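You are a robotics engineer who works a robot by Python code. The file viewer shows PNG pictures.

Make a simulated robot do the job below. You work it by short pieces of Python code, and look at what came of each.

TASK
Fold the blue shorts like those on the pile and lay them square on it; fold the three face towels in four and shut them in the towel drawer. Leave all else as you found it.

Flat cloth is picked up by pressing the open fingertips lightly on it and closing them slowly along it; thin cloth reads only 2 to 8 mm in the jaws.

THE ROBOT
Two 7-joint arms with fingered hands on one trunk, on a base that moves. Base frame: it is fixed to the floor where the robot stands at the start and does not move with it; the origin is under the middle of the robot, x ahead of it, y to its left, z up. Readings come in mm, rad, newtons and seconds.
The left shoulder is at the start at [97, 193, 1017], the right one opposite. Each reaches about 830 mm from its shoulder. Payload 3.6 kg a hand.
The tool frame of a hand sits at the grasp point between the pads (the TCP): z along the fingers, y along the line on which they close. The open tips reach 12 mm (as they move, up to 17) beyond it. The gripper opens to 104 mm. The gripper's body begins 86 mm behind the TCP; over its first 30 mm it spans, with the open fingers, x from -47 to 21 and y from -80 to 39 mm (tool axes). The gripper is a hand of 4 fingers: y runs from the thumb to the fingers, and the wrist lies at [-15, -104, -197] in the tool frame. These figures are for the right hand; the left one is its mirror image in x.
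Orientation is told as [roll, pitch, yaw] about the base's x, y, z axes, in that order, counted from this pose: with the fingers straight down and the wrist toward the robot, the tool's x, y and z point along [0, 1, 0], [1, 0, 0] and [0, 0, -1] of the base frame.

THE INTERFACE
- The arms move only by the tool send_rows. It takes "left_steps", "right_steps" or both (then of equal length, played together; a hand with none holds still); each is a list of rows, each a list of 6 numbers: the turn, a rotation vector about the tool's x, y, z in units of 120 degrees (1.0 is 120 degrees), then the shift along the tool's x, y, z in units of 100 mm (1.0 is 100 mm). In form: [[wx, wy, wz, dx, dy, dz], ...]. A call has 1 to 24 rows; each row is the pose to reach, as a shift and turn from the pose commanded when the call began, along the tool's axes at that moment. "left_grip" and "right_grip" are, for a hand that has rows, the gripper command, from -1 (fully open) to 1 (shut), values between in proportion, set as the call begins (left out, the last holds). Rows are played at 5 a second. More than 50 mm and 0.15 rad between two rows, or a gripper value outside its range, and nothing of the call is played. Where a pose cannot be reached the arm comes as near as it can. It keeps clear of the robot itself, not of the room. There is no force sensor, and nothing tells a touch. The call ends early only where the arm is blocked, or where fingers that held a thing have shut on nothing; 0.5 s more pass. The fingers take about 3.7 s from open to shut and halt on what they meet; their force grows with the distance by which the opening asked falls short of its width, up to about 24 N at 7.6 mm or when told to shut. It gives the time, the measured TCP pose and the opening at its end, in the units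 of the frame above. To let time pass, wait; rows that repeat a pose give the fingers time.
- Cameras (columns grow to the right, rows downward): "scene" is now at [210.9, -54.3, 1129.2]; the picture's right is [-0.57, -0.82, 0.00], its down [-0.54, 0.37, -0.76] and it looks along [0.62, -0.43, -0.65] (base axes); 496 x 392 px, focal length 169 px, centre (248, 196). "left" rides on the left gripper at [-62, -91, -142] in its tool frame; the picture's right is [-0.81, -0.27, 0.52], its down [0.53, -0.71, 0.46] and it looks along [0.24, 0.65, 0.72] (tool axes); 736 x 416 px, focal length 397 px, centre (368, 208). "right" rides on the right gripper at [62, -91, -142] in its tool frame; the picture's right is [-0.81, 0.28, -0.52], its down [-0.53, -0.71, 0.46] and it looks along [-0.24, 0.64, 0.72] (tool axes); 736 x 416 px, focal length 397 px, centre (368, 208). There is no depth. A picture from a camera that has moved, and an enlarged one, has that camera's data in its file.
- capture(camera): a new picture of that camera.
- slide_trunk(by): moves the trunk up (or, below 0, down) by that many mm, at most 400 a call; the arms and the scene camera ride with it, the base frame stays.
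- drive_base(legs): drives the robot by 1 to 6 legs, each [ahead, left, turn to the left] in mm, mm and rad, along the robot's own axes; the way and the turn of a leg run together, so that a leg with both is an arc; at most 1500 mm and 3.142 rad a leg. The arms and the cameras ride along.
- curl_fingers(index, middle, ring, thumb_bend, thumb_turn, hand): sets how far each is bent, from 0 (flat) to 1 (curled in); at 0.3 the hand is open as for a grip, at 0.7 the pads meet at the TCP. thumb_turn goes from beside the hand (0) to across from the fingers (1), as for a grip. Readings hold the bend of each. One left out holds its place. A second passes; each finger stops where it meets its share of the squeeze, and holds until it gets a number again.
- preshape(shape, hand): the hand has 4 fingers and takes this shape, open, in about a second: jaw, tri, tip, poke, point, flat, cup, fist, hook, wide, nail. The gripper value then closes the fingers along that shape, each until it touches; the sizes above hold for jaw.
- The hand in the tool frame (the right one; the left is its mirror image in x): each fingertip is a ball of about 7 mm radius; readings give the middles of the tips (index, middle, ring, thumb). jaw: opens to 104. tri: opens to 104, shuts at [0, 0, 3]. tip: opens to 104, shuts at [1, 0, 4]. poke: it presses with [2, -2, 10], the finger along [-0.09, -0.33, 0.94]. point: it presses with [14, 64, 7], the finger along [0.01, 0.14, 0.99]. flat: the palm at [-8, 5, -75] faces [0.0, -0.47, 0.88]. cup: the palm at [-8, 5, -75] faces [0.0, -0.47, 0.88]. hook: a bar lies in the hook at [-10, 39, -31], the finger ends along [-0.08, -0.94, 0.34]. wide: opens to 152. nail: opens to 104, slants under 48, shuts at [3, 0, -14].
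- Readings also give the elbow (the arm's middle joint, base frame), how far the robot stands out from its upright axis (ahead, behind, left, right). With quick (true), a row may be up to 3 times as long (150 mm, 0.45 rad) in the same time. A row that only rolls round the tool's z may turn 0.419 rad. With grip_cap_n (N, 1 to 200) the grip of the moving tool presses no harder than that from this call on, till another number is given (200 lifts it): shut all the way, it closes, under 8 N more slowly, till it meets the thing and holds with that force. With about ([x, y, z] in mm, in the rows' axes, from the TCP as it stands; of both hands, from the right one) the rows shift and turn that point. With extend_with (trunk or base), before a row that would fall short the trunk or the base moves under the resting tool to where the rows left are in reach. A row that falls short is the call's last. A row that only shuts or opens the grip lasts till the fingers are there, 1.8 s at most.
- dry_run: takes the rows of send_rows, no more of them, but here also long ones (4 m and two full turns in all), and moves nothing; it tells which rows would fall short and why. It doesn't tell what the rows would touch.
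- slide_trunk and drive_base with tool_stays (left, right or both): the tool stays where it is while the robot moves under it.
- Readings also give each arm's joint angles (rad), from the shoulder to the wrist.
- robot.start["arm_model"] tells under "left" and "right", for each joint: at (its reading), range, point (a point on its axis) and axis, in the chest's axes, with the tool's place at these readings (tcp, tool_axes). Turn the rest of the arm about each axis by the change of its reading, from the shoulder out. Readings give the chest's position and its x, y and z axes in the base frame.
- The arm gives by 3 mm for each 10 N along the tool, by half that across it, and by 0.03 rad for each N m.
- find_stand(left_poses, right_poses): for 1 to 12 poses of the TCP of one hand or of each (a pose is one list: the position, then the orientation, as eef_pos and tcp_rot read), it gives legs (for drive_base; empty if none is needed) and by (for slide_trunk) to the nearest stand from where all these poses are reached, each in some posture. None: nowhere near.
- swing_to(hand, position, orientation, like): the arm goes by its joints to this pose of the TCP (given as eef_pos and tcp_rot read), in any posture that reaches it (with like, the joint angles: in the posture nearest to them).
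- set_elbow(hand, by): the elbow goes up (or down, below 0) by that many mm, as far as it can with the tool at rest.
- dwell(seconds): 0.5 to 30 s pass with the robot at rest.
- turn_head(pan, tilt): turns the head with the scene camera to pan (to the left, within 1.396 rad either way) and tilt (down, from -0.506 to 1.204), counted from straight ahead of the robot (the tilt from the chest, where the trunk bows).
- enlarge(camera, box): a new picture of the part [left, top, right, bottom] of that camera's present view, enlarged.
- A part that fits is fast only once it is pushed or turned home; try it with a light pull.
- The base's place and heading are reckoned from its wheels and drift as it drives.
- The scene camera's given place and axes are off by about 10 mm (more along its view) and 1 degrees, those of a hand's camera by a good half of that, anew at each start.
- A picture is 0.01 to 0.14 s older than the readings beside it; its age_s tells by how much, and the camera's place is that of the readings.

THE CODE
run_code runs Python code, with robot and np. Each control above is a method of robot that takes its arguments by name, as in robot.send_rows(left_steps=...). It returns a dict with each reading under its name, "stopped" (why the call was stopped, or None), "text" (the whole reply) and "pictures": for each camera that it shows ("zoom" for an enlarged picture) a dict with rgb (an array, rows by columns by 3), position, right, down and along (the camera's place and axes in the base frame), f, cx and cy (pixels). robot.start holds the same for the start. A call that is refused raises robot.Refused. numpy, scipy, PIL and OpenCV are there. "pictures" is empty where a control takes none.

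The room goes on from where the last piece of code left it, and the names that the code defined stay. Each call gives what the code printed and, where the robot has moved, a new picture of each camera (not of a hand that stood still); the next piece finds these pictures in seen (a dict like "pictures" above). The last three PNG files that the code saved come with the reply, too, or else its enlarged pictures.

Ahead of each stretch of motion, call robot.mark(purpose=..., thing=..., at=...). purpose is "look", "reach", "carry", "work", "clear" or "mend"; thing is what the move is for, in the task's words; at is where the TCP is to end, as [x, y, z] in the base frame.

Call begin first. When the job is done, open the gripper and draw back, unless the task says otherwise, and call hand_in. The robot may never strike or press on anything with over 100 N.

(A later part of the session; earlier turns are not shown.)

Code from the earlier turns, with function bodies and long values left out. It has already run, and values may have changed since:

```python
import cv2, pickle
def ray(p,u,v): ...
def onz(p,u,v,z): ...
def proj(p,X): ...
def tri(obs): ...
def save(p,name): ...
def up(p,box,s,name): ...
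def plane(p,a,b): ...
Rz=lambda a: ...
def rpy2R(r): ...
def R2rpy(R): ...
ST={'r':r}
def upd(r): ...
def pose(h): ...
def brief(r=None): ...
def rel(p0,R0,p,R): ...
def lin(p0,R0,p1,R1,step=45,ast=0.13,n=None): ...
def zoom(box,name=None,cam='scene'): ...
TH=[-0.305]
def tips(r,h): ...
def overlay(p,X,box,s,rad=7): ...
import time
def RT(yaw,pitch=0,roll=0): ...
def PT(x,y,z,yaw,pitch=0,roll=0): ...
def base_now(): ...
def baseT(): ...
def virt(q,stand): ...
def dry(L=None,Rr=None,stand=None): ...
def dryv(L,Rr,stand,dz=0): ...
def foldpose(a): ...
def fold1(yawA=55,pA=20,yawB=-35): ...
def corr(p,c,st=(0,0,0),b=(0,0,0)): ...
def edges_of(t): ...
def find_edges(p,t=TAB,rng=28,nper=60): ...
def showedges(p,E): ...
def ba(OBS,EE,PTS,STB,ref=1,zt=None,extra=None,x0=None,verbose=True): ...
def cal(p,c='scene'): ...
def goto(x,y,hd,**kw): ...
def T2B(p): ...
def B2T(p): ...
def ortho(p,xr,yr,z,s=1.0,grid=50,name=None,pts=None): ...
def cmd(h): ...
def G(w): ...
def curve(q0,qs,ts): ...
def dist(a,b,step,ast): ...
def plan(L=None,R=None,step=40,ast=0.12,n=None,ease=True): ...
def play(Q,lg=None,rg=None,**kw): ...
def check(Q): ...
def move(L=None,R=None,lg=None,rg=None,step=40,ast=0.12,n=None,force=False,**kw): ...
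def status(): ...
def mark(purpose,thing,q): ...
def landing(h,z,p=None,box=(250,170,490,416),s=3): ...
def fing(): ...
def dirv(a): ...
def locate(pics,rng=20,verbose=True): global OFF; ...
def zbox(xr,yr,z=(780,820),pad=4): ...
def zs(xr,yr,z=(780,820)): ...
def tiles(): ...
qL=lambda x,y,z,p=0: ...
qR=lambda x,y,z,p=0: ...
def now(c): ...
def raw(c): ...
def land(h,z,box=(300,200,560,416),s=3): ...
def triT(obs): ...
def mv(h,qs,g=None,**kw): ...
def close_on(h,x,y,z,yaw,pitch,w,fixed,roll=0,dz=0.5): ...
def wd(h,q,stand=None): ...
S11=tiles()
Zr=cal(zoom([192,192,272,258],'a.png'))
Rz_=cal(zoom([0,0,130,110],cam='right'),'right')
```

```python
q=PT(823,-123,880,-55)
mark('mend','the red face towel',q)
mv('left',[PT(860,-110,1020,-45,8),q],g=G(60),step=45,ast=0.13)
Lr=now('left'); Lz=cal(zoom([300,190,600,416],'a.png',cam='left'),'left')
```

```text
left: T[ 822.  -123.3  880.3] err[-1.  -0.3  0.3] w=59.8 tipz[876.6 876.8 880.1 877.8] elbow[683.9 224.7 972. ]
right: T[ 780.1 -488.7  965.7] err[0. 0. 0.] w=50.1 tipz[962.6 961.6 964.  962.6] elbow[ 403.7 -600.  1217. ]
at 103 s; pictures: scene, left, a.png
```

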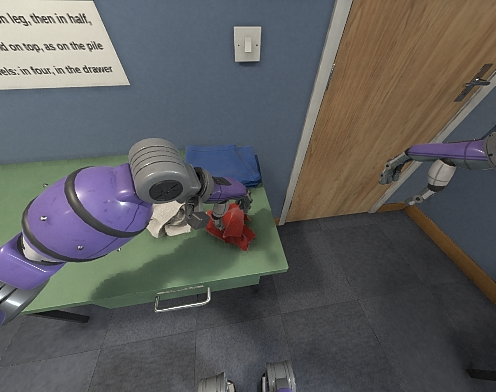

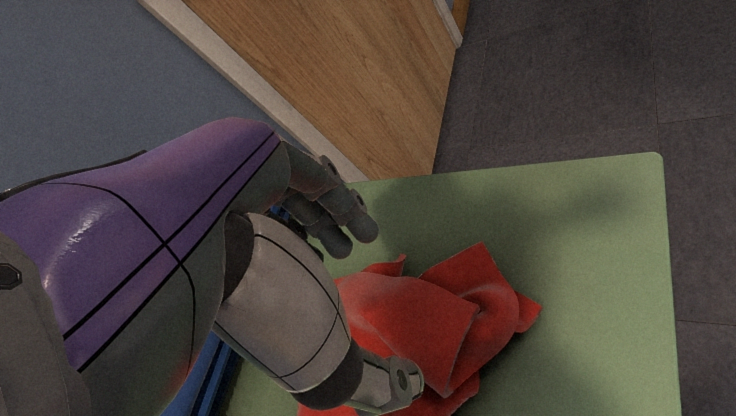

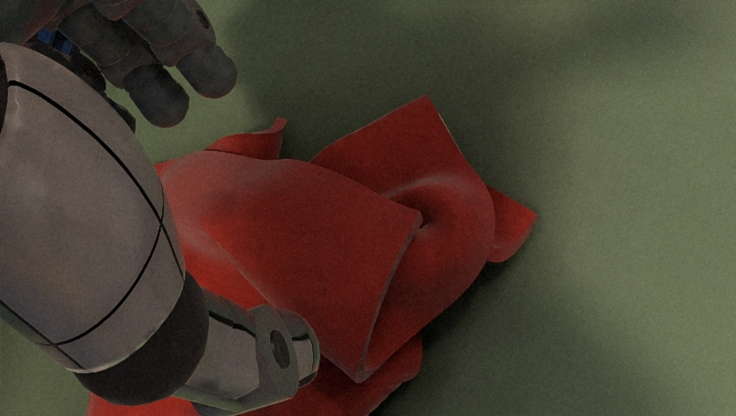

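```python
for n,(a,b) in dict(c=((422,213),(301,274)),d=((359,382),(193,265)),fold=((428,96),(393,262)),tip=((537,214),(334,351)),kink=((283,118),(360,167)),dent=((421,231),(300,281))).items():
    print(n,triT([(Lz,*a),(Zr,*b)]))
save(land('left',805,box=(300,200,600,416)),'a.png')
```

```text
c (array([ 794.2, -137.7,  817.5]), [1.0, 1.0])
d (array([808.7, -89.5, 812.2]), [0.9, 0.9])
fold (array([ 803.8, -182.5,  798.8]), [1.0, 1.0])
tip (array([ 770.8, -149.3,  783.1]), [0.8, 0.8])
kink (array([ 863.3, -176.3,  792.1]), [0.6, 0.6])
dent (array([ 802.5, -137.6,  794.6]), [0.8, 0.8])
at 103 s; pictures: a.png
```

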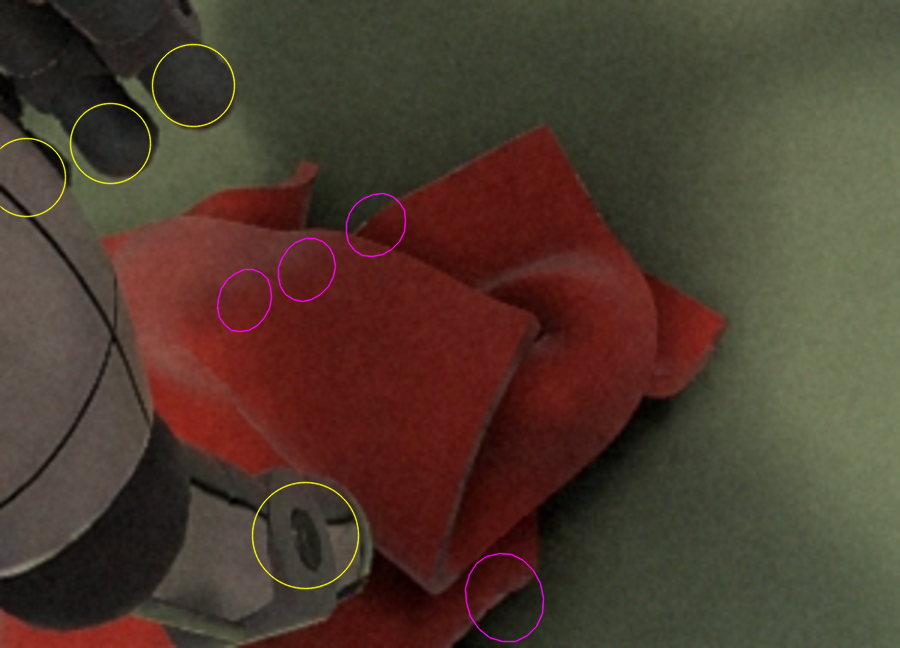

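```python
mark('mend','the red face towel',PT(818,-119,815,-72))
mv('left',[PT(818,-119,850,-72),PT(818,-119,815,-72)],g=G(72),step=15)
mv('left',[PT(818,-119,814,-72)],g=1,n=15,grip_cap_n=12); fing()
a=zoom([300,190,600,416],cam='left')
mv('left',[PT(835,-115,900,-60)],step=20); fing()
b=zoom([300,190,600,416],cam='left'); save(np.hstack([a['rgb'],b['rgb']]),'a.png')
```

```text
left: T[ 817.9 -118.8  815.3] err[-0.1  0.2  0.3] w=71.0 tipz[811.2 811.8 815.2 812.5] elbow[664.8 234.1 954. ]
right: T[ 780.1 -488.7  965.6] err[0. 0. 0.] w=50.1 tipz[962.4 961.4 963.9 962.6] elbow[ 404.6 -599.7 1217. ]
left: T[ 818.  -118.8  814.3] err[-0.   0.2  0.3] w=0.0 tipz[810.  809.5 813.4 809.1] elbow[664.8 234.1 954. ]
right: T[ 780.1 -488.7  965.6] err[0. 0. 0.] w=50.1 tipz[962.4 961.4 963.9 962.6] elbow[ 404.6 -599.7 1217. ]
L [[-7.9, 2.3, 4.3], [11.1, 3.7, 4.8], [27.9, 0.4, 0.9], [-0.1, -17.5, 5.2]] [0.7, 0.7, 0.71, 0.7, 1.0] [0.0, 0.0, -1.587]
R [[6.2, 31.9, 3.6], [-10.7, 32.3, 3.4], [-28.5, 33.3, -0.3], [-0.1, -33.0, 3.0]] [0.5, 0.5, 0.51, 0.51, 1.0] [0.071, 0.0, -0.232]
left: T[ 834.3 -115.3  900.3] err[-0.7 -0.3  0.3] w=0.0 tipz[896.  895.4 899.3 896.4] elbow[690.2 228.  984. ]
right: T[ 780.1 -488.7  965.6] err[0. 0. 0.] w=50.1 tipz[962.4 961.4 963.9 962.6] elbow[ 404.6 -599.7 1217. ]
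L [[-7.9, 2.3, 4.3], [10.7, 5.4, 4.9], [27.9, 0.4, 0.9], [0.2, -17.2, 3.9]] [0.7, 0.7, 0.71, 0.7, 1.0] [-0.002, 0.0, -1.377]
R [[6.2, 31.9, 3.6], [-10.7, 32.3, 3.4], [-28.5, 33.3, -0.3], [-0.1, -33.0, 3.0]] [0.5, 0.5, 0.51, 0.51, 1.0] [0.071, 0.0, -0.232]
at 113 s; pictures: scene, left, a.png
```

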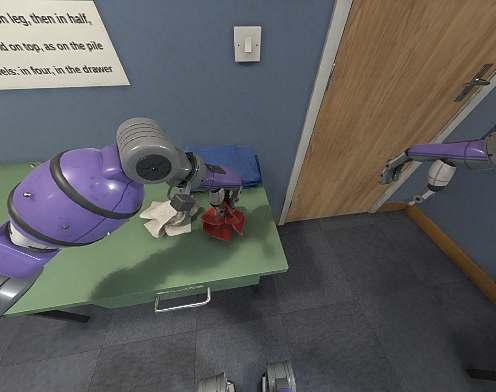

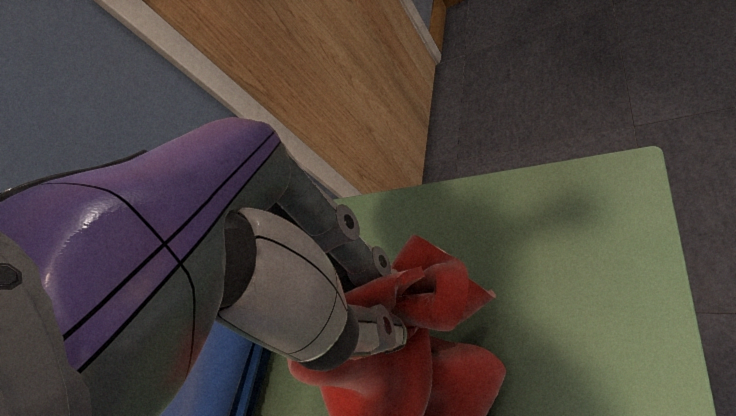

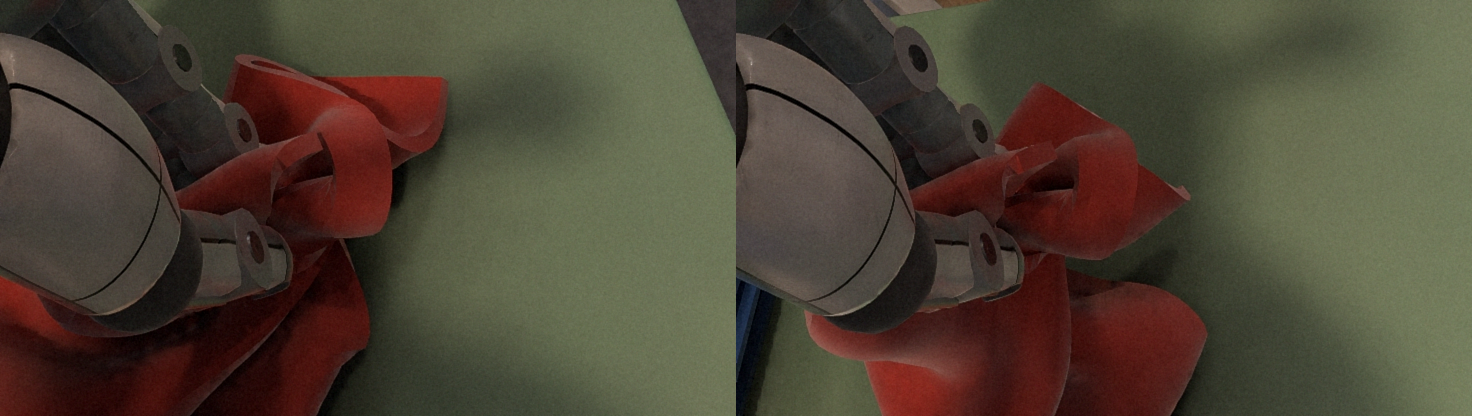

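```python
mark('work','the red face towel',PT(860,-80,1130,-20,15))
mv('left',[PT(850,-100,1010,-42,5),PT(860,-80,1130,-20,15)],step=30); fing()
Zh=cal(zoom([130,50,330,260],'a.png'))
```

```text
left: T[ 859.6  -79.6 1129.9] err[-0.4  0.4 -0.1] w=0.0 tipz[1126.2 1126.6 1129.1 1122.2] elbow[ 733.2  225.8 1131. ]
right: T[ 780.2 -488.7  965.4] err[0. 0. 0.] w=50.1 tipz[962.2 961.2 963.7 962.4] elbow[ 404.6 -599.7 1218. ]
L [[-8.2, 0.0, 3.8], [10.7, 5.4, 4.9], [27.9, 0.4, 0.9], [4.6, -16.5, 3.5]] [0.7, 0.7, 0.71, 0.7, 1.0] [0.0, -0.262, -0.679]
R [[6.2, 31.9, 3.6], [-10.7, 32.3, 3.4], [-28.5, 33.3, -0.3], [-0.1, -33.0, 3.0]] [0.5, 0.5, 0.51, 0.51, 1.0] [0.071, 0.0, -0.232]
at 115 s; pictures: scene, left, a.png
```

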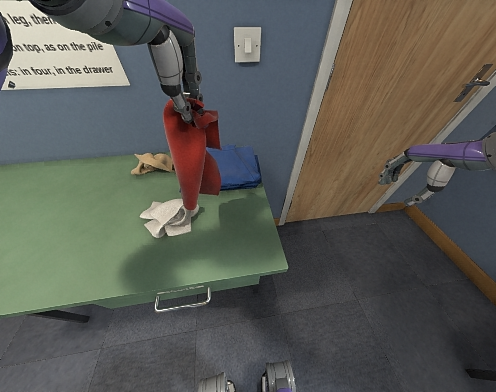

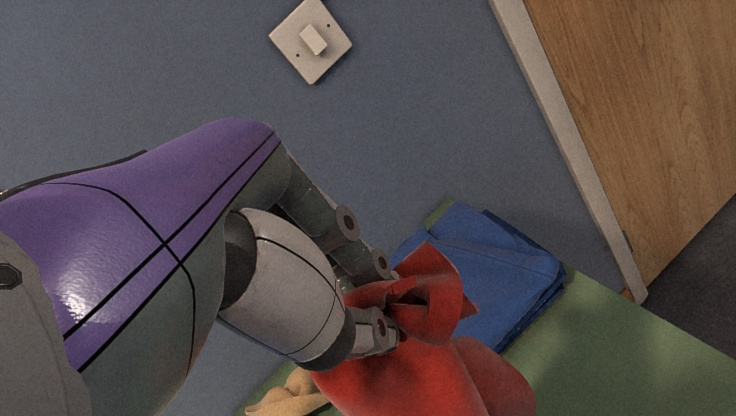

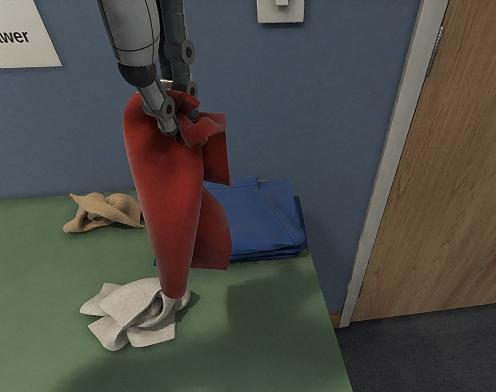

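```python
def onx(p,u,v,x):
    o,d=ray(p,u,v); o=B2T(o); d=d@Rz(TH[0]); return o+d*(x-o[0])/d[0]
Lr=now('left')
print(onx(Zh,172,297,850),onx(Zh,226,270,880),triT([(Lr,478,312),(Zh,230,185)]))
mark('carry','the red face towel',PT(860,575,1130,-20,15))
goto(385,545,0)
S12=tiles(); locate(S12); status()
Zh=cal(zoom([140,70,290,230],'a.png'))
```

```text
[850.  -17.  896.1] [880.  -90.7 904.9] (array([ 883.8, -112.2, 1036.9]), [0.5, 0.5])
drive None (array([380.2, 540.7]), np.float64(-0.7516015450085772))
locate [ 5.9 16.3  0.2] {'back': 34, 'right': 19, 'left': 7, 'front': 80} med 0.67
locate [-0.1  1.   0. ] {'right': 23, 'left': 60, 'front': 79} med 0.6
left: T[ 868.5  579.9 1129.9] err[0. 0. 0.] w=0.0 tipz[1126.2 1126.6 1129.2 1122.3] elbow[ 744.2  885.4 1130.9]
right: T[786.3 171.7 965.7] err[0. 0. 0.] w=50.1 tipz[962.6 961.5 963.9 962.7] elbow[ 409.9   62.9 1218. ]
at 124 s; pictures: scene, right, left, a.png
```

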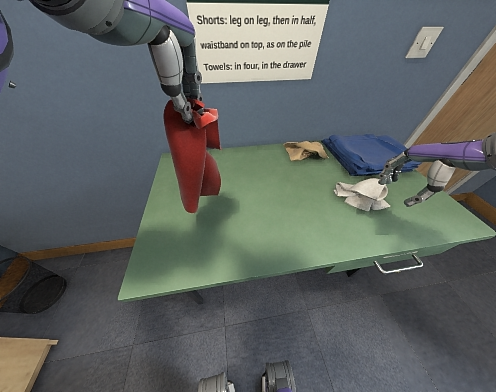

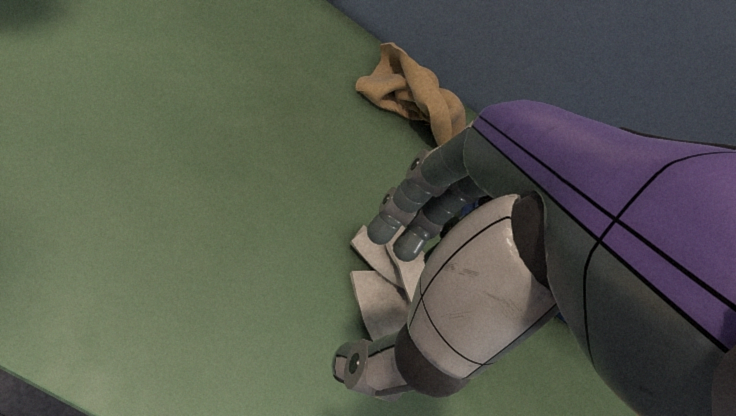

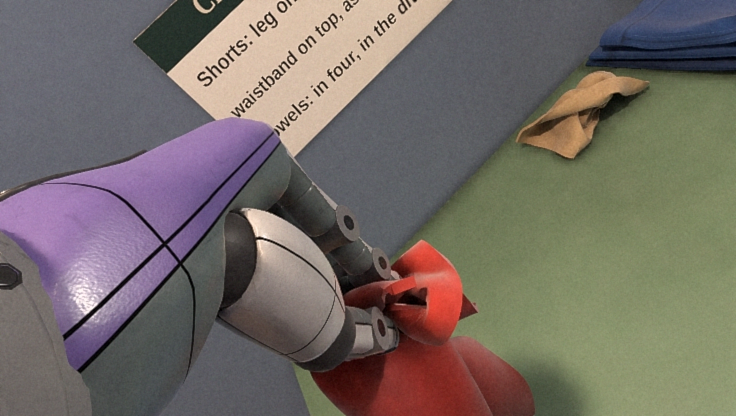

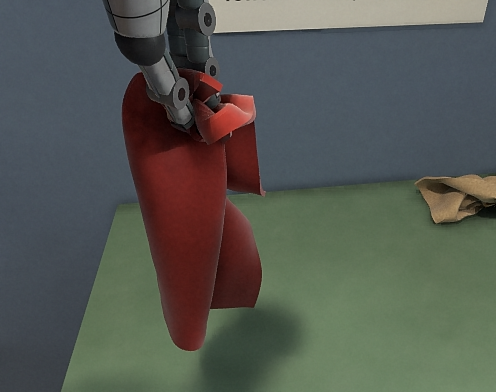

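```python
q=PT(885,430,985,0,0,75)
mark('reach','the red face towel',q)
mv('right',[q],g=G(45),step=45,ast=0.14)
Rr=now('right'); Zh=cal(zoom([150,85,270,225],'a.png'))
```

```text
left: T[ 868.4  579.  1130.1] err[0. 0. 0.] w=0.0 tipz[1126.4 1126.8 1129.4 1122.5] elbow[ 744.2  885.4 1130.9]
right: T[885.3 428.9 985.1] err[ 0.3 -1.1  0.1] w=44.5 tipz[989.2 973.9 957.5 984.4] elbow[ 542.6   71.  1041. ]
at 126 s; pictures: scene, right, a.png
```

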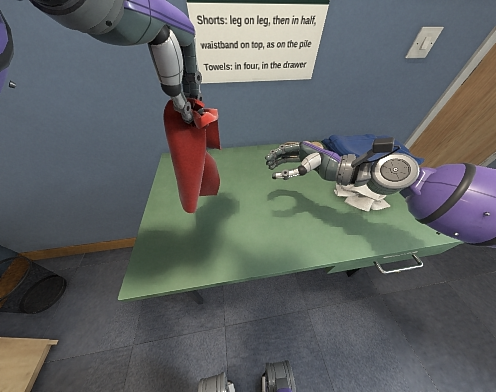

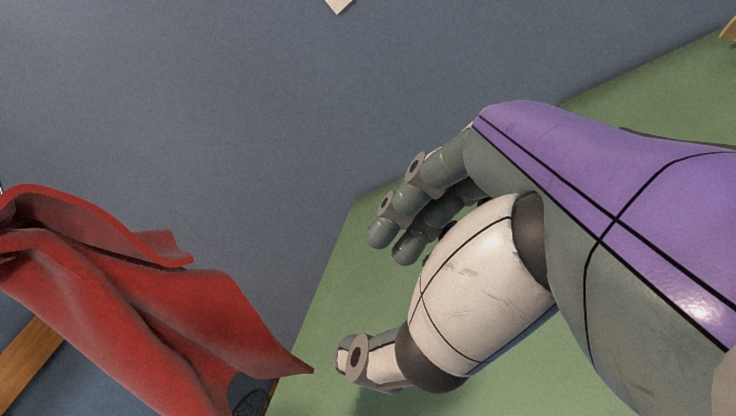

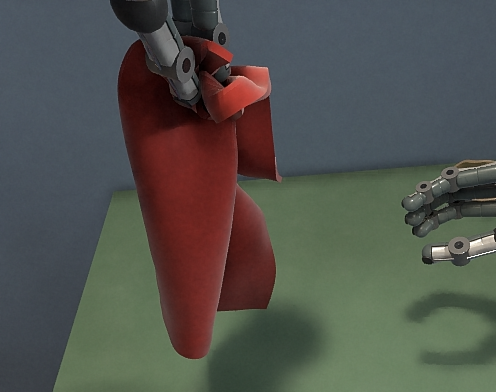

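```python
def epi(pa,uv,pb,im=None,rng=(100,900)):
    o,d=ray(pa,*uv); X=o+d*np.linspace(*rng,200)[:,None]; m=(X-pb['position'])@pb['along']>20
    pts=proj(pb,X[m]); im=pb['rgb'].copy() if im is None else im
    pts=pts[(abs(pts)<5000).all(1)]
    cv2.polylines(im,[pts.astype(np.int32)],False,(255,255,0),1,cv2.LINE_AA); return im
print('low',triT([(Rr,314,371),(Zh,267,309)]),'up',triT([(Rr,192,258),(Zh,281,179)]))
Rz_=cal(zoom([0,170,340,416],cam='right'),'right')
im=None
for uv in ((275,268),(262,214),(218,311),(190,358),(238,186)): im=epi(Zh,uv,Rz_,im)
save(im,'a.png')
```

```text
low (array([890.3, 572.7, 904.3]), [2.1, 2.1]) up (array([ 897.6,  544.3, 1036.1]), [2.0, 2.0])
at 126 s; pictures: a.png
```

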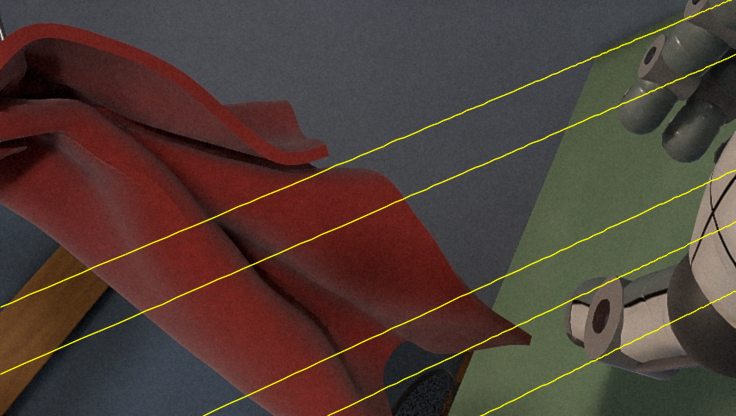

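```python
c0=triT([(Rz_,531,340),(Zh,267,309)]); e1=triT([(Rz_,468,285),(Zh,275,268)]); e1b=triT([(Rz_,395,185),(Zh,260,211)])
print(c0,e1,e1b)
for uv in ((490,347),(450,351),(420,350),(398,343)): print(uv,triT([(Rz_,*uv),(Zh,218,311)]))
im=None
for uv in ((490,347),(450,351),(398,343),(388,400)): im=epi(Rz_,uv,Zh,im,rng=(150,500))
save(im,'a.png')
```

```text
(array([890.2, 572.7, 904.3]), [2.0, 2.0]) (array([890.7, 559.1, 953.6]), [1.6, 1.6]) (array([ 910.6,  564.7, 1000.1]), [2.1, 2.1])
(490, 347) (array([895.1, 617.7, 898.5]), [1.8, 1.8])
(450, 351) (array([880.9, 614.3, 918.2]), [1.4, 1.4])
(420, 350) (array([872.2, 612.1, 931.8]), [4.4, 4.4])
(398, 343) (array([867.6, 610.8, 941.5]), [7.8, 7.8])
at 126 s; pictures: a.png
```

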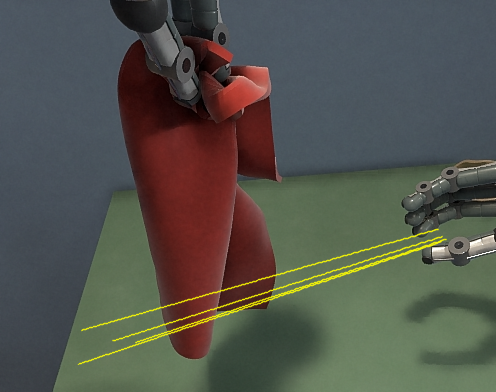

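```python
q=PT(887,584,931,6,0,85)
mark('reach','the red face towel',q)
mv('right',[PT(888,530,935,6,0,84),q],g=G(38),step=25)
a=zoom([200,180,520,416],cam='right'); b=zoom([165,140,265,220]); save(a,'a.png'); save(b,'b.png')
```

```text
left: T[ 868.5  579.  1130. ] err[0. 0. 0.] w=0.0 tipz[1126.3 1126.7 1129.3 1122.4] elbow[ 744.2  885.4 1132. ]
right: T[887.6 583.5 931.4] err[ 0.6 -0.5  0.4] w=37.9 tipz[937.8 919.8 903.8 930.6] elbow[619.3 154.8 956. ]
at 128 s; pictures: scene, right, a.png, b.png
```

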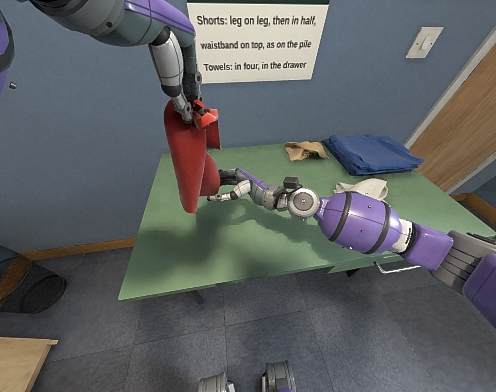

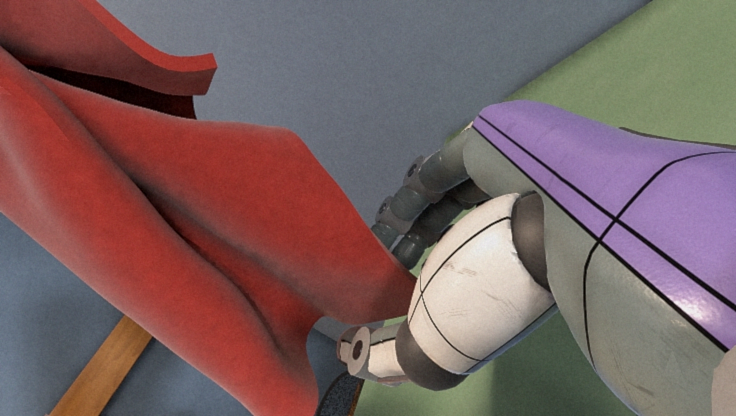

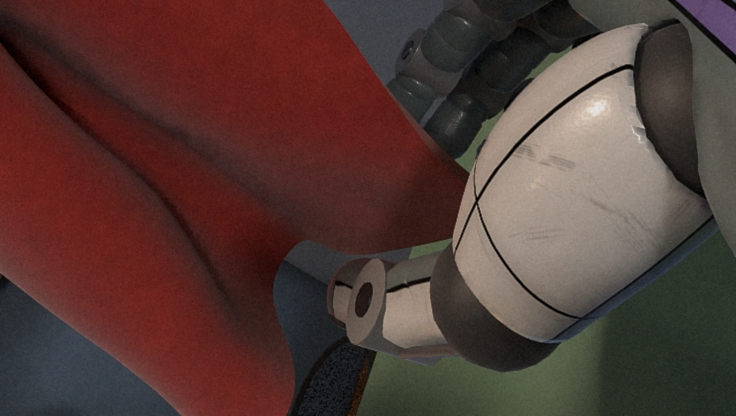

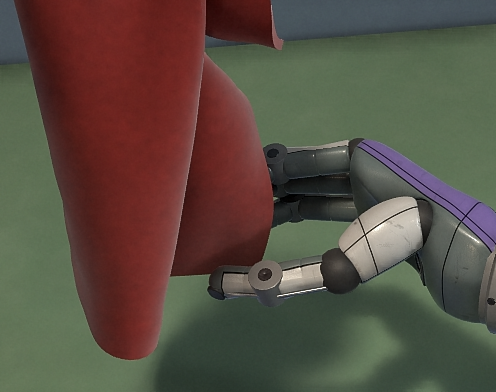

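```python
mark('work','the red face towel',PT(870,480,1150,0,10,50))
mv('right',[PT(887,584,931,6,0,85)],g=1,n=8,grip_cap_n=12); fing()
move(L=[PT(868,605,1125,-20,15),PT(868,650,1100,-15,12)],R=[PT(880,500,1000,3,0,72),PT(870,475,1150,0,5,52)],step=30); fing()
```

```text
left: T[ 868.5  579.1 1129.9] err[0. 0. 0.] w=0.0 tipz[1126.2 1126.6 1129.2 1122.3] elbow[ 744.2  885.4 1132. ]
right: T[887.5 583.4 931. ] err[ 0.5 -0.6  0. ] w=0.0 tipz[939.6 919.5 902.8 928.8] elbow[619.6 153.9 957. ]
L [[-8.2, 0.0, 3.8], [10.7, 5.4, 4.9], [27.9, 0.4, 0.9], [4.6, -16.5, 3.5]] [0.7, 0.7, 0.71, 0.7, 1.0] [0.002, -0.262, -0.691]
R [[9.0, 1.5, 3.8], [-11.0, 1.9, 6.0], [-28.3, 0.3, 0.0], [-1.8, -10.9, 4.3]] [0.7, 0.71, 0.72, 0.7, 1.0] [1.483, -0.003, -0.229]
left: T[ 867.9  649.7 1100.6] err[-0.1 -0.3  0.6] w=0.0 tipz[1097.5 1096.7 1099.7 1093.6] elbow[ 708.4  939.6 1109. ]
right: T[ 869.7  473.9 1150.3] err[-0.3 -1.1  0.3] w=0.0 tipz[1154.8 1138.5 1128.1 1145.3] elbow[ 636.7  104.7 1084. ]
L [[-6.1, 0.3, 3.2], [11.8, 4.6, 4.9], [27.9, 0.4, 0.9], [4.4, -16.2, 3.7]] [0.71, 0.7, 0.71, 0.7, 1.0] [-0.003, -0.208, -0.597]
R [[8.6, 0.7, 3.8], [-11.1, 3.0, 5.4], [-28.3, 0.3, 0.0], [-1.8, -10.9, 4.3]] [0.7, 0.71, 0.72, 0.7, 1.0] [0.906, -0.087, -0.333]
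at 135 s; pictures: scene, right, left
```

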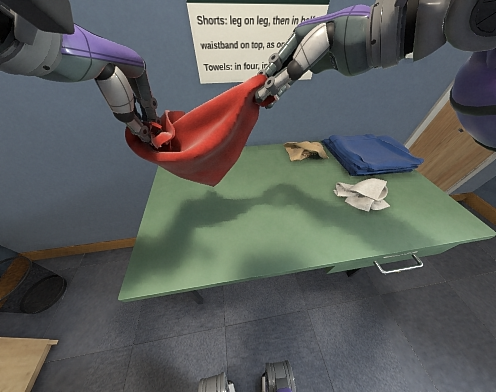

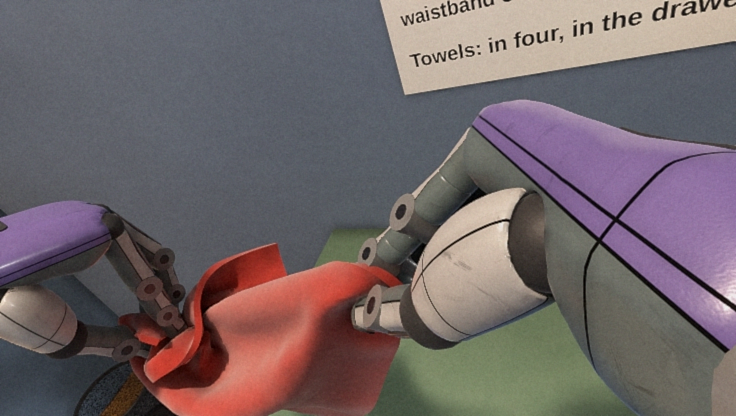

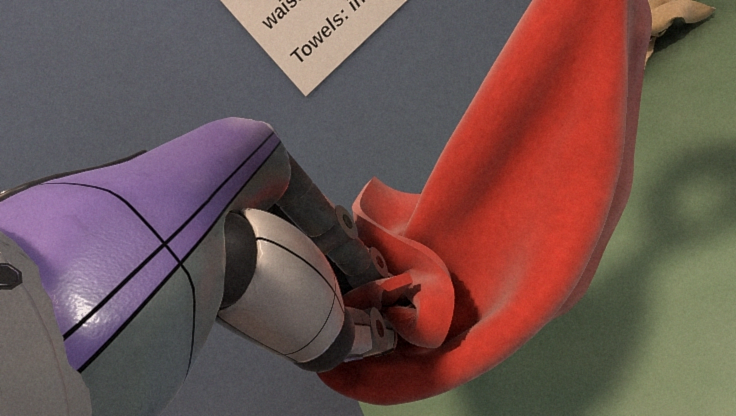

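```python
mark('work','the red face towel',PT(870,480,1215,0,5,45))
move(L=[PT(868,650,1102,-15,12)],R=[PT(870,475,1165,0,5,50)],lg=G(45),n=6)
move(L=[PT(868,680,1110,-10,8,-15),PT(868,680,1010,0,0,-70)],R=[PT(870,478,1195,0,5,47),PT(870,480,1215,0,5,45)],step=35,ast=0.14)
Lr=now('left'); Zh=cal(zoom([200,10,360,250],'a.png'))
```

```text
left: T[ 867.9  649.6 1101.6] err[-0.1 -0.4 -0.4] w=44.9 tipz[1104.3 1103.9 1107.4 1092.6] elbow[ 708.7  938.7 1110. ]
right: T[ 869.8  474.2 1165.1] err[-0.2 -0.8  0.1] w=0.0 tipz[1169.3 1153.4 1143.5 1160. ] elbow[ 646.5  110.3 1094. ]
left: T[ 868.2  680.8 1009.9] err[ 0.2  0.8 -0.1] w=45.8 tipz[1014.2  998.   984.8 1009.2] elbow[ 525.6 1017.9  990.1]
right: T[ 870.1  479.2 1215.4] err[ 0.1 -0.8  0.4] w=0.0 tipz[1218.8 1204.1 1195.6 1210.1] elbow[ 680.   135.8 1134. ]
at 139 s; pictures: scene, right, left, a.png
```

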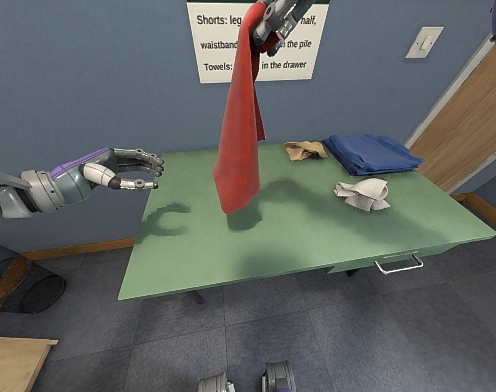

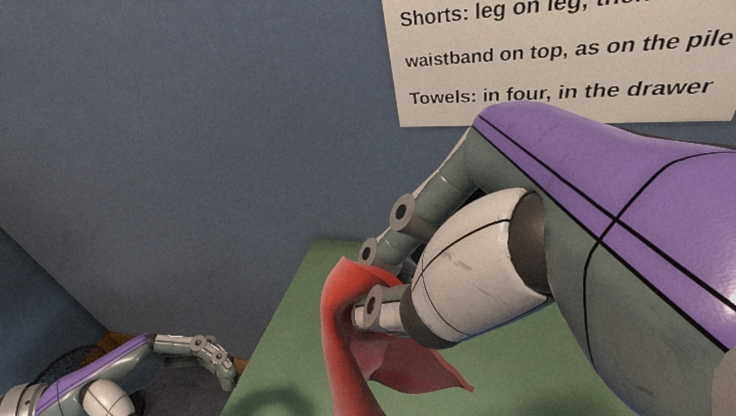

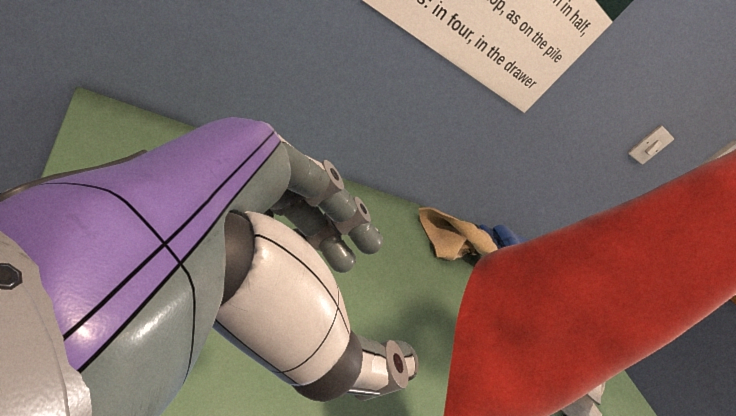

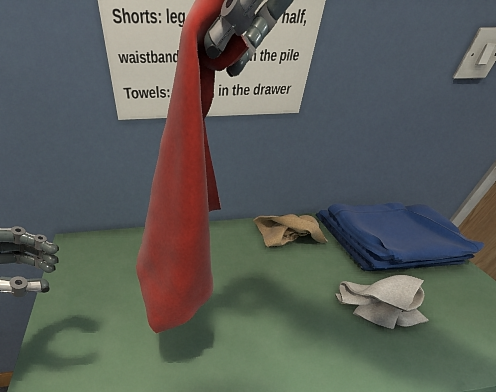

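```python
Rr=now('right'); print(triT([(Rr,472,391),(Zh,219,209)]),onx(Zh,157,332,860))
for q in (PT(870,480,1200,0,10,0),PT(870,480,1200,0,10,-20),PT(870,480,1200,0,10,-40),PT(870,480,1200,30,10,-20),PT(870,480,1200,45,30,0)):
    print(check(plan(R=[q])))
```

```text
(array([ 917.1,  450.8, 1038.8]), [3.1, 3.1]) [860.  558.9 860. ]
every row is in reach
every row is in reach
right hand would fall short: row 11, 12, 13, 14 (row 11: the arm would meet the robot's body; short by 0.0 mm and 0.052 rad; the last pose is in reach with the trunk moved by 50.0 mm
every row is in reach
every row is in reach
at 142 s; pictures: scene
```

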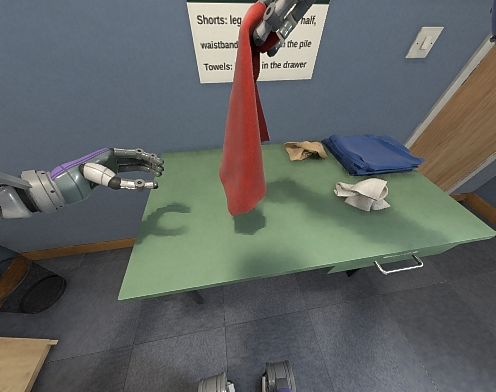

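```python
mark('work','the red face towel',PT(870,480,1200,0,8,-20))
mv('right',[PT(870,480,1200,0,8,-20)],ast=0.1)
upd(robot.dwell(seconds=1.0))
Lr=now('left'); Zh=cal(zoom([190,10,350,250],'a.png'))
```

```text
left: T[ 868.2  680.8 1009.6] err[ 0.2  0.8 -0.4] w=45.8 tipz[1013.9  997.7  984.5 1008.9] elbow[ 525.6 1017.9  990.1]
right: T[ 869.9  479.4 1200. ] err[-0.1 -0.6  0. ] w=0.0 tipz[1193.7 1199.2 1209.6 1195.1] elbow[ 700.9  255.2 1302. ]
at 146 s; pictures: scene, right, a.png
```

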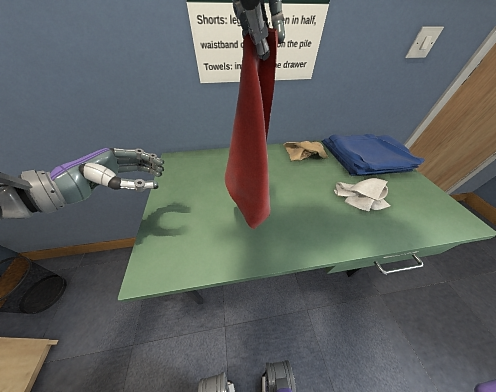

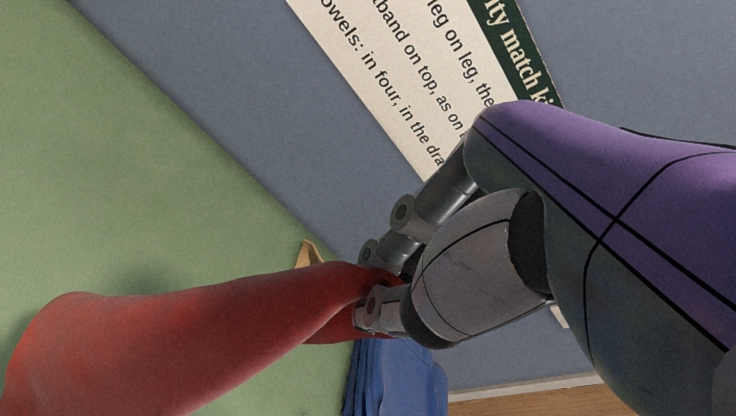

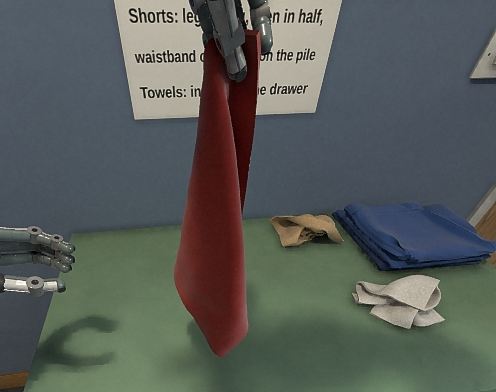

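```python
def gam(p,g=0.6): return (255*(p['rgb']/255.)**g).astype(np.uint8)
Z1_=cal(zoom([200,20,310,130])); Z2_=cal(zoom([195,125,305,235]))
save(np.hstack([gam(Z1_)[:,80:420],gam(Z2_)[:,80:420],cv2.resize(now('left')['rgb'],(694,392))]),'a.png')
```

```text
at 148 s; pictures: a.png
```

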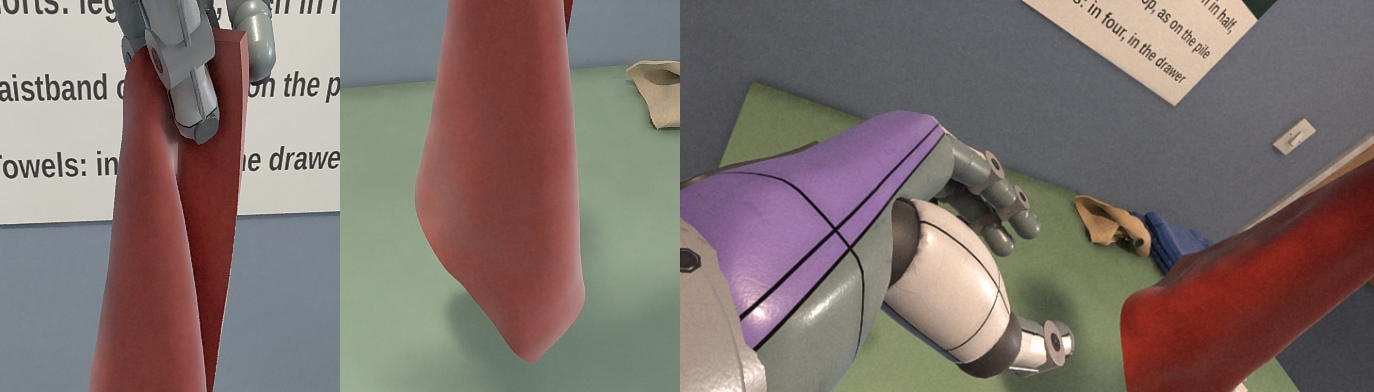

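```python
print(check(plan(R=[PT(870,480,1200,130,8,-20)])))
mark('work','the red face towel',PT(870,480,1200,95,8,-20))
mv('right',[PT(870,480,1200,95,8,-20)],ast=0.13)
upd(robot.dwell(seconds=1.0))
Lr=now('left'); Zh=cal(zoom([190,40,340,250])); save(gam(Zh,.7),'a.png'); save(gam(Lr,.7),'b.png')
```

```text
every row is in reach
left: T[ 868.3  680.6 1009.8] err[ 0.3  0.6 -0.2] w=45.8 tipz[1014.1  998.   984.8 1009. ] elbow[ 525.6 1017.9  991. ]
right: T[ 870.   479.4 1200. ] err[-0.  -0.6  0. ] w=0.0 tipz[1193.6 1198.9 1209.7 1195.6] elbow[ 695.5  161.2 1193. ]
at 154 s; pictures: scene, right, a.png, b.png
```

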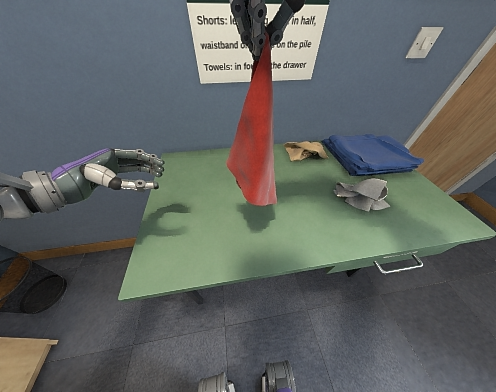

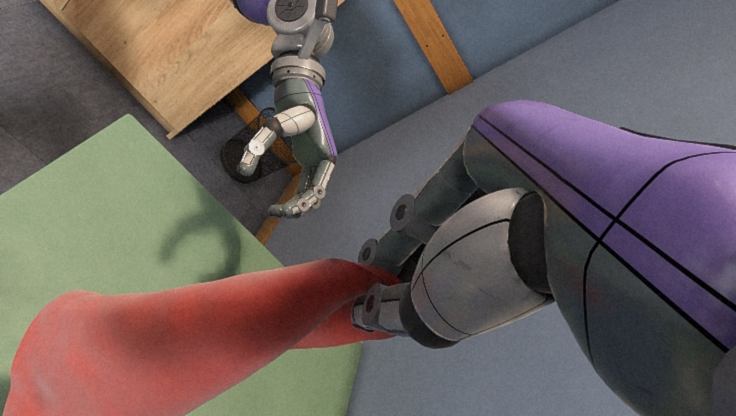

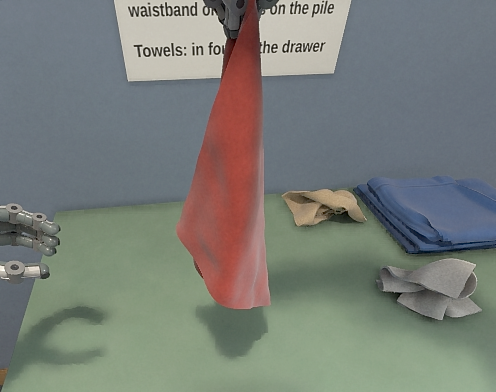

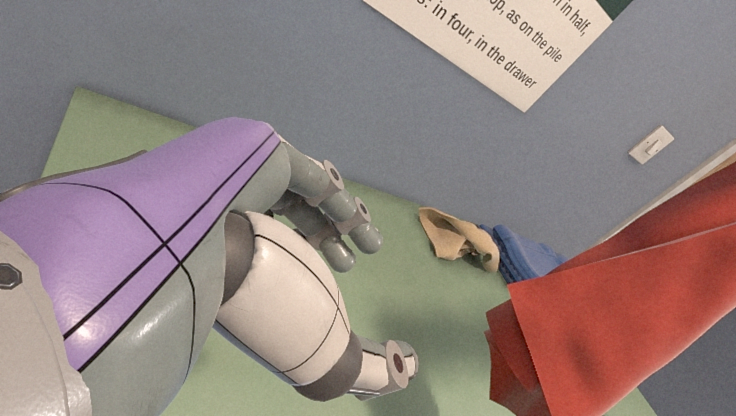

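```python
def line3(pa,a0,a1,pb,b0,b1):
    n1,_=plane(pa,a0,a1); n2,_=plane(pb,b0,b1); d=np.cross(n1,n2); s=np.linalg.norm(d); d/=s
    X,_=tri([(pa,*a0),(pb,*b0)])
    if (proj(pa,X+d)-proj(pa,X))@(np.array(a1)-a0)<0: d=-d
    return d@Rz(TH[0]),round(float(s),2)
def corner(pa,a0,a1,a2,pb,b0,b1,b2):
    c,e=triT([(pa,*a0),(pb,*b0)]); e1,s1=line3(pa,a0,a1,pb,b0,b1); e2,s2=line3(pa,a0,a2,pb,b0,b2); n=np.cross(e1,e2); n/=np.linalg.norm(n)
    with np.printoptions(precision=2): print('c',c,e,'e1',e1,s1,'e2',e2,s2,'angle',round(np.degrees(np.arccos(e1@e2))),'n',n)
    return c,e1,e2,n
c,e1,e2,n=corner(Lr,(508,285),(600,260),(528,345),Zh,(177,232),(197,170),(196,262))
```

```text
c [ 895.22  536.92 1001.48] [4.8, 4.8] e1 [-0.29 -0.25  0.92] 0.81 e2 [-0.8  -0.41 -0.43] 0.73 angle 94 n [ 0.49 -0.87 -0.08]
at 154 s; pictures: none, as the robot has not moved
```

```python
q=PT(885,600,1012,-24,0,-85)
mark('reach','the red face towel',q)
move(L=[q],R=[PT(870,480,1200,130,8,-20)],lg=G(40),ast=0.08)
time.sleep(2)
```

```text
left: T[ 884.5  599.9 1012.3] err[-0.5 -0.1  0.3] w=40.4 tipz[1017.9 1001.2  985.8 1012. ] elbow[614.7 922.9 921. ]
right: T[ 869.8  479.  1199.9] err[-0.2 -1.  -0.1] w=0.0 tipz[1193.5 1198.8 1209.5 1195.7] elbow[ 732.1  214.1 1189. ]
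at 156 s; pictures: scene, right, left
```

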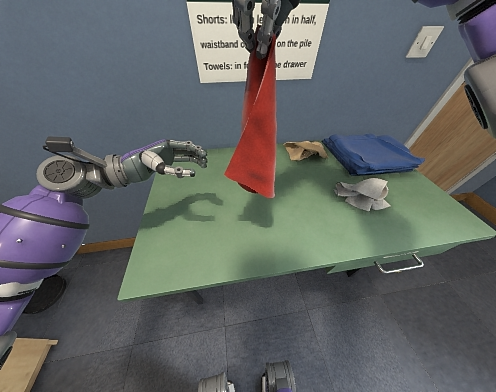

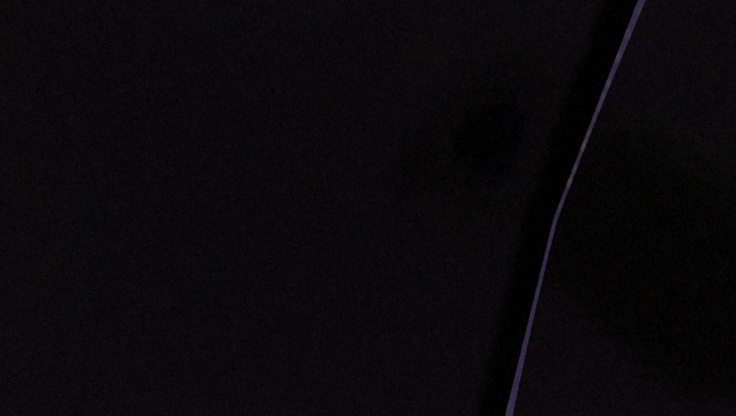

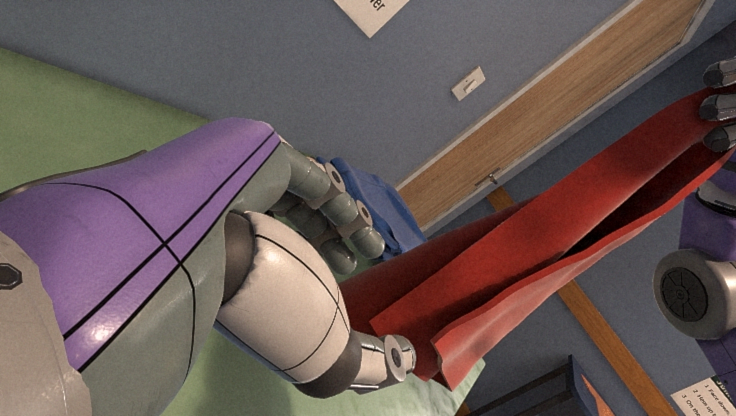

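```python
Lr=now('left'); Zh=cal(zoom([170,90,300,230])); save(gam(Zh,.7),'a.png'); save(gam(Lr,.7),'b.png')
```

```text
at 157 s; pictures: a.png, b.png
```

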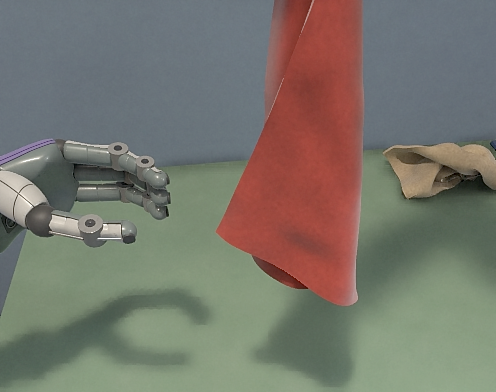

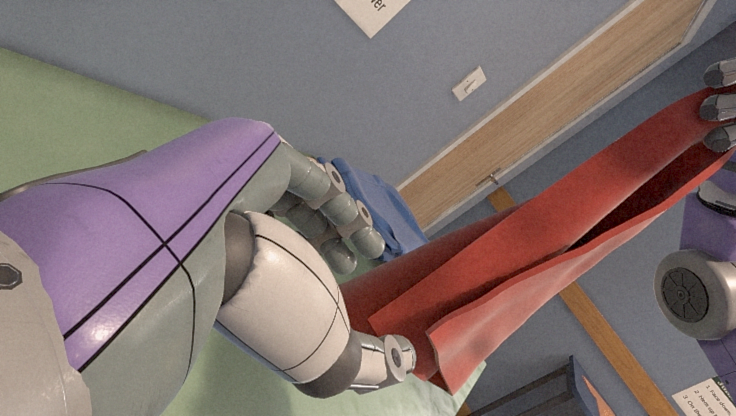

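```python
c,e1,e2,n=corner(Lr,(427,332),(500,287),(441,370),Zh,(217,232),(245,168),(270,263))
print(c+22*e1+22*e2)
Lr=now('left'); Zh=cal(zoom([170,90,300,230])); save(np.hstack([gam(Zh,.7)[150:330,150:400],gam(Lr,.7)[236:416,330:580]]),'a.png')
```

```text
c [ 856.19  545.23 1004.98] [2.0, 2.0] e1 [-0.01 -0.41  0.91] 0.95 e2 [-0.43 -0.8  -0.41] 0.75 angle 92 n [ 0.9  -0.39 -0.17]
[ 846.6  518.5 1016. ]
at 157 s; pictures: a.png
```

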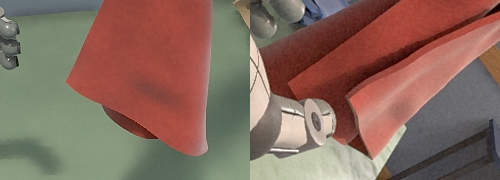

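```python
for z in (1010,1000,990,980): print(B2T(onz(Lr,369,318,z)))
q=PT(848,522,1018,-24,0,-88)
mark('reach','the red face towel',q)
mv('left',[PT(866,563,1017,-24,0,-87),q],g=G(30),step=20)
Lr=now('left'); Zh=cal(zoom([190,120,290,210])); save(np.hstack([gam(Zh,.7),gam(Lr,.7)[24:,200:700]]),'a.png')
```

```text
[ 875.2  603.5 1010. ]
[ 877.2  584.2 1000. ]
[879.2 564.9 990. ]
[881.2 545.6 980. ]
left: T[ 847.6  522.  1018.1] err[-0.4 -0.   0.1] w=30.8 tipz[1024.  1006.8  991.4 1018. ] elbow[613.4 902.4 905. ]
right: T[ 869.9  478.8 1199.8] err[-0.1 -1.2 -0.2] w=0.0 tipz[1193.4 1198.7 1209.4 1195.6] elbow[ 732.1  214.1 1189. ]
at 159 s; pictures: scene, left, a.png
```

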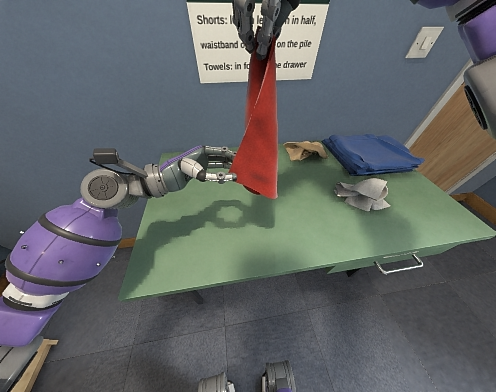

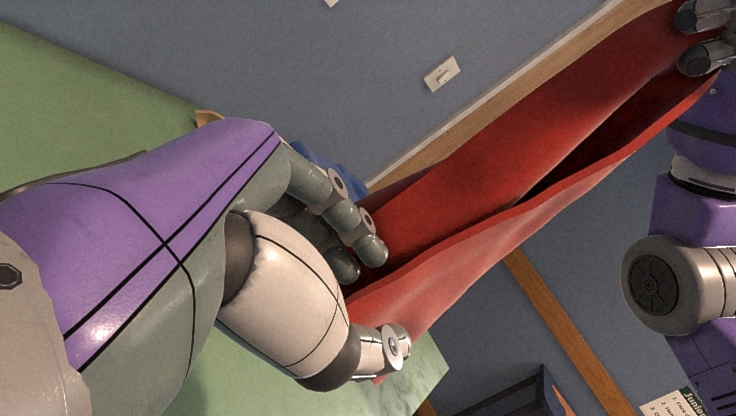

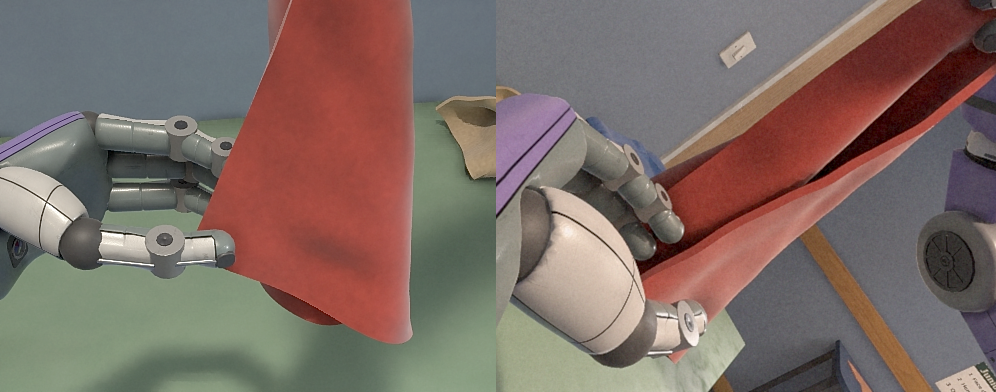

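```python
mark('work','the red face towel',PT(860,642,1110,0,5,-25))
mv('left',[PT(848,522,1018,-24,0,-88)],g=1,n=7,grip_cap_n=12); fing()
move(L=[PT(854,595,1055,-12,3,-58),PT(860,642,1110,0,5,-28)],R=[PT(865,464,1165,65,6,-8),PT(860,448,1110,0,5,8)],step=30,ast=0.14); fing()
Zh=cal(zoom([150,50,350,250])); save(gam(Zh,.7),'a.png')
```

```text
left: T[ 847.7  522.2 1018. ] err[-0.3  0.2  0. ] w=0.0 tipz[1025.2 1006.7  991.  1016.8] elbow[613.4 902.4 905. ]
right: T[ 869.9  478.9 1199.6] err[-0.1 -1.1 -0.4] w=0.0 tipz[1193.2 1198.5 1209.2 1195.4] elbow[ 732.1  214.1 1189. ]
L [[-7.4, 4.5, 5.7], [11.1, 1.8, 5.4], [27.0, 0.0, 0.7], [1.0, -10.3, 4.0]] [0.68, 0.71, 0.72, 0.7, 1.0] [-1.538, -0.002, -0.754]
R [[8.6, 0.7, 3.8], [-10.4, 1.9, 5.3], [-28.3, 0.3, 0.0], [-0.6, -9.3, 3.4]] [0.7, 0.71, 0.72, 0.7, 1.0] [-0.349, -0.138, 1.932]
left: T[ 859.8  642.1 1110.1] err[-0.2  0.1  0.1] w=0.0 tipz[1108.9 1100.3 1096.9 1105.2] elbow[ 680.5  968.1 1089. ]
right: T[ 860.4  447.3 1109.8] err[ 0.4 -0.7 -0.2] w=0.0 tipz[1107.3 1103.  1105.9 1105.1] elbow[ 664.8  136.7 1214. ]
L [[-7.4, 4.5, 5.7], [11.1, 1.8, 5.4], [27.0, 0.0, 0.7], [1.0, -10.3, 4.0]] [0.68, 0.71, 0.72, 0.7, 1.0] [-0.487, -0.087, -0.339]
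R [[8.6, 0.7, 3.8], [-9.9, 3.0, 5.8], [-28.3, 0.3, 0.0], [-2.5, -8.5, 3.7]] [0.7, 0.71, 0.72, 0.7, 1.0] [0.138, -0.087, -0.333]
at 167 s; pictures: scene, right, left, a.png
```

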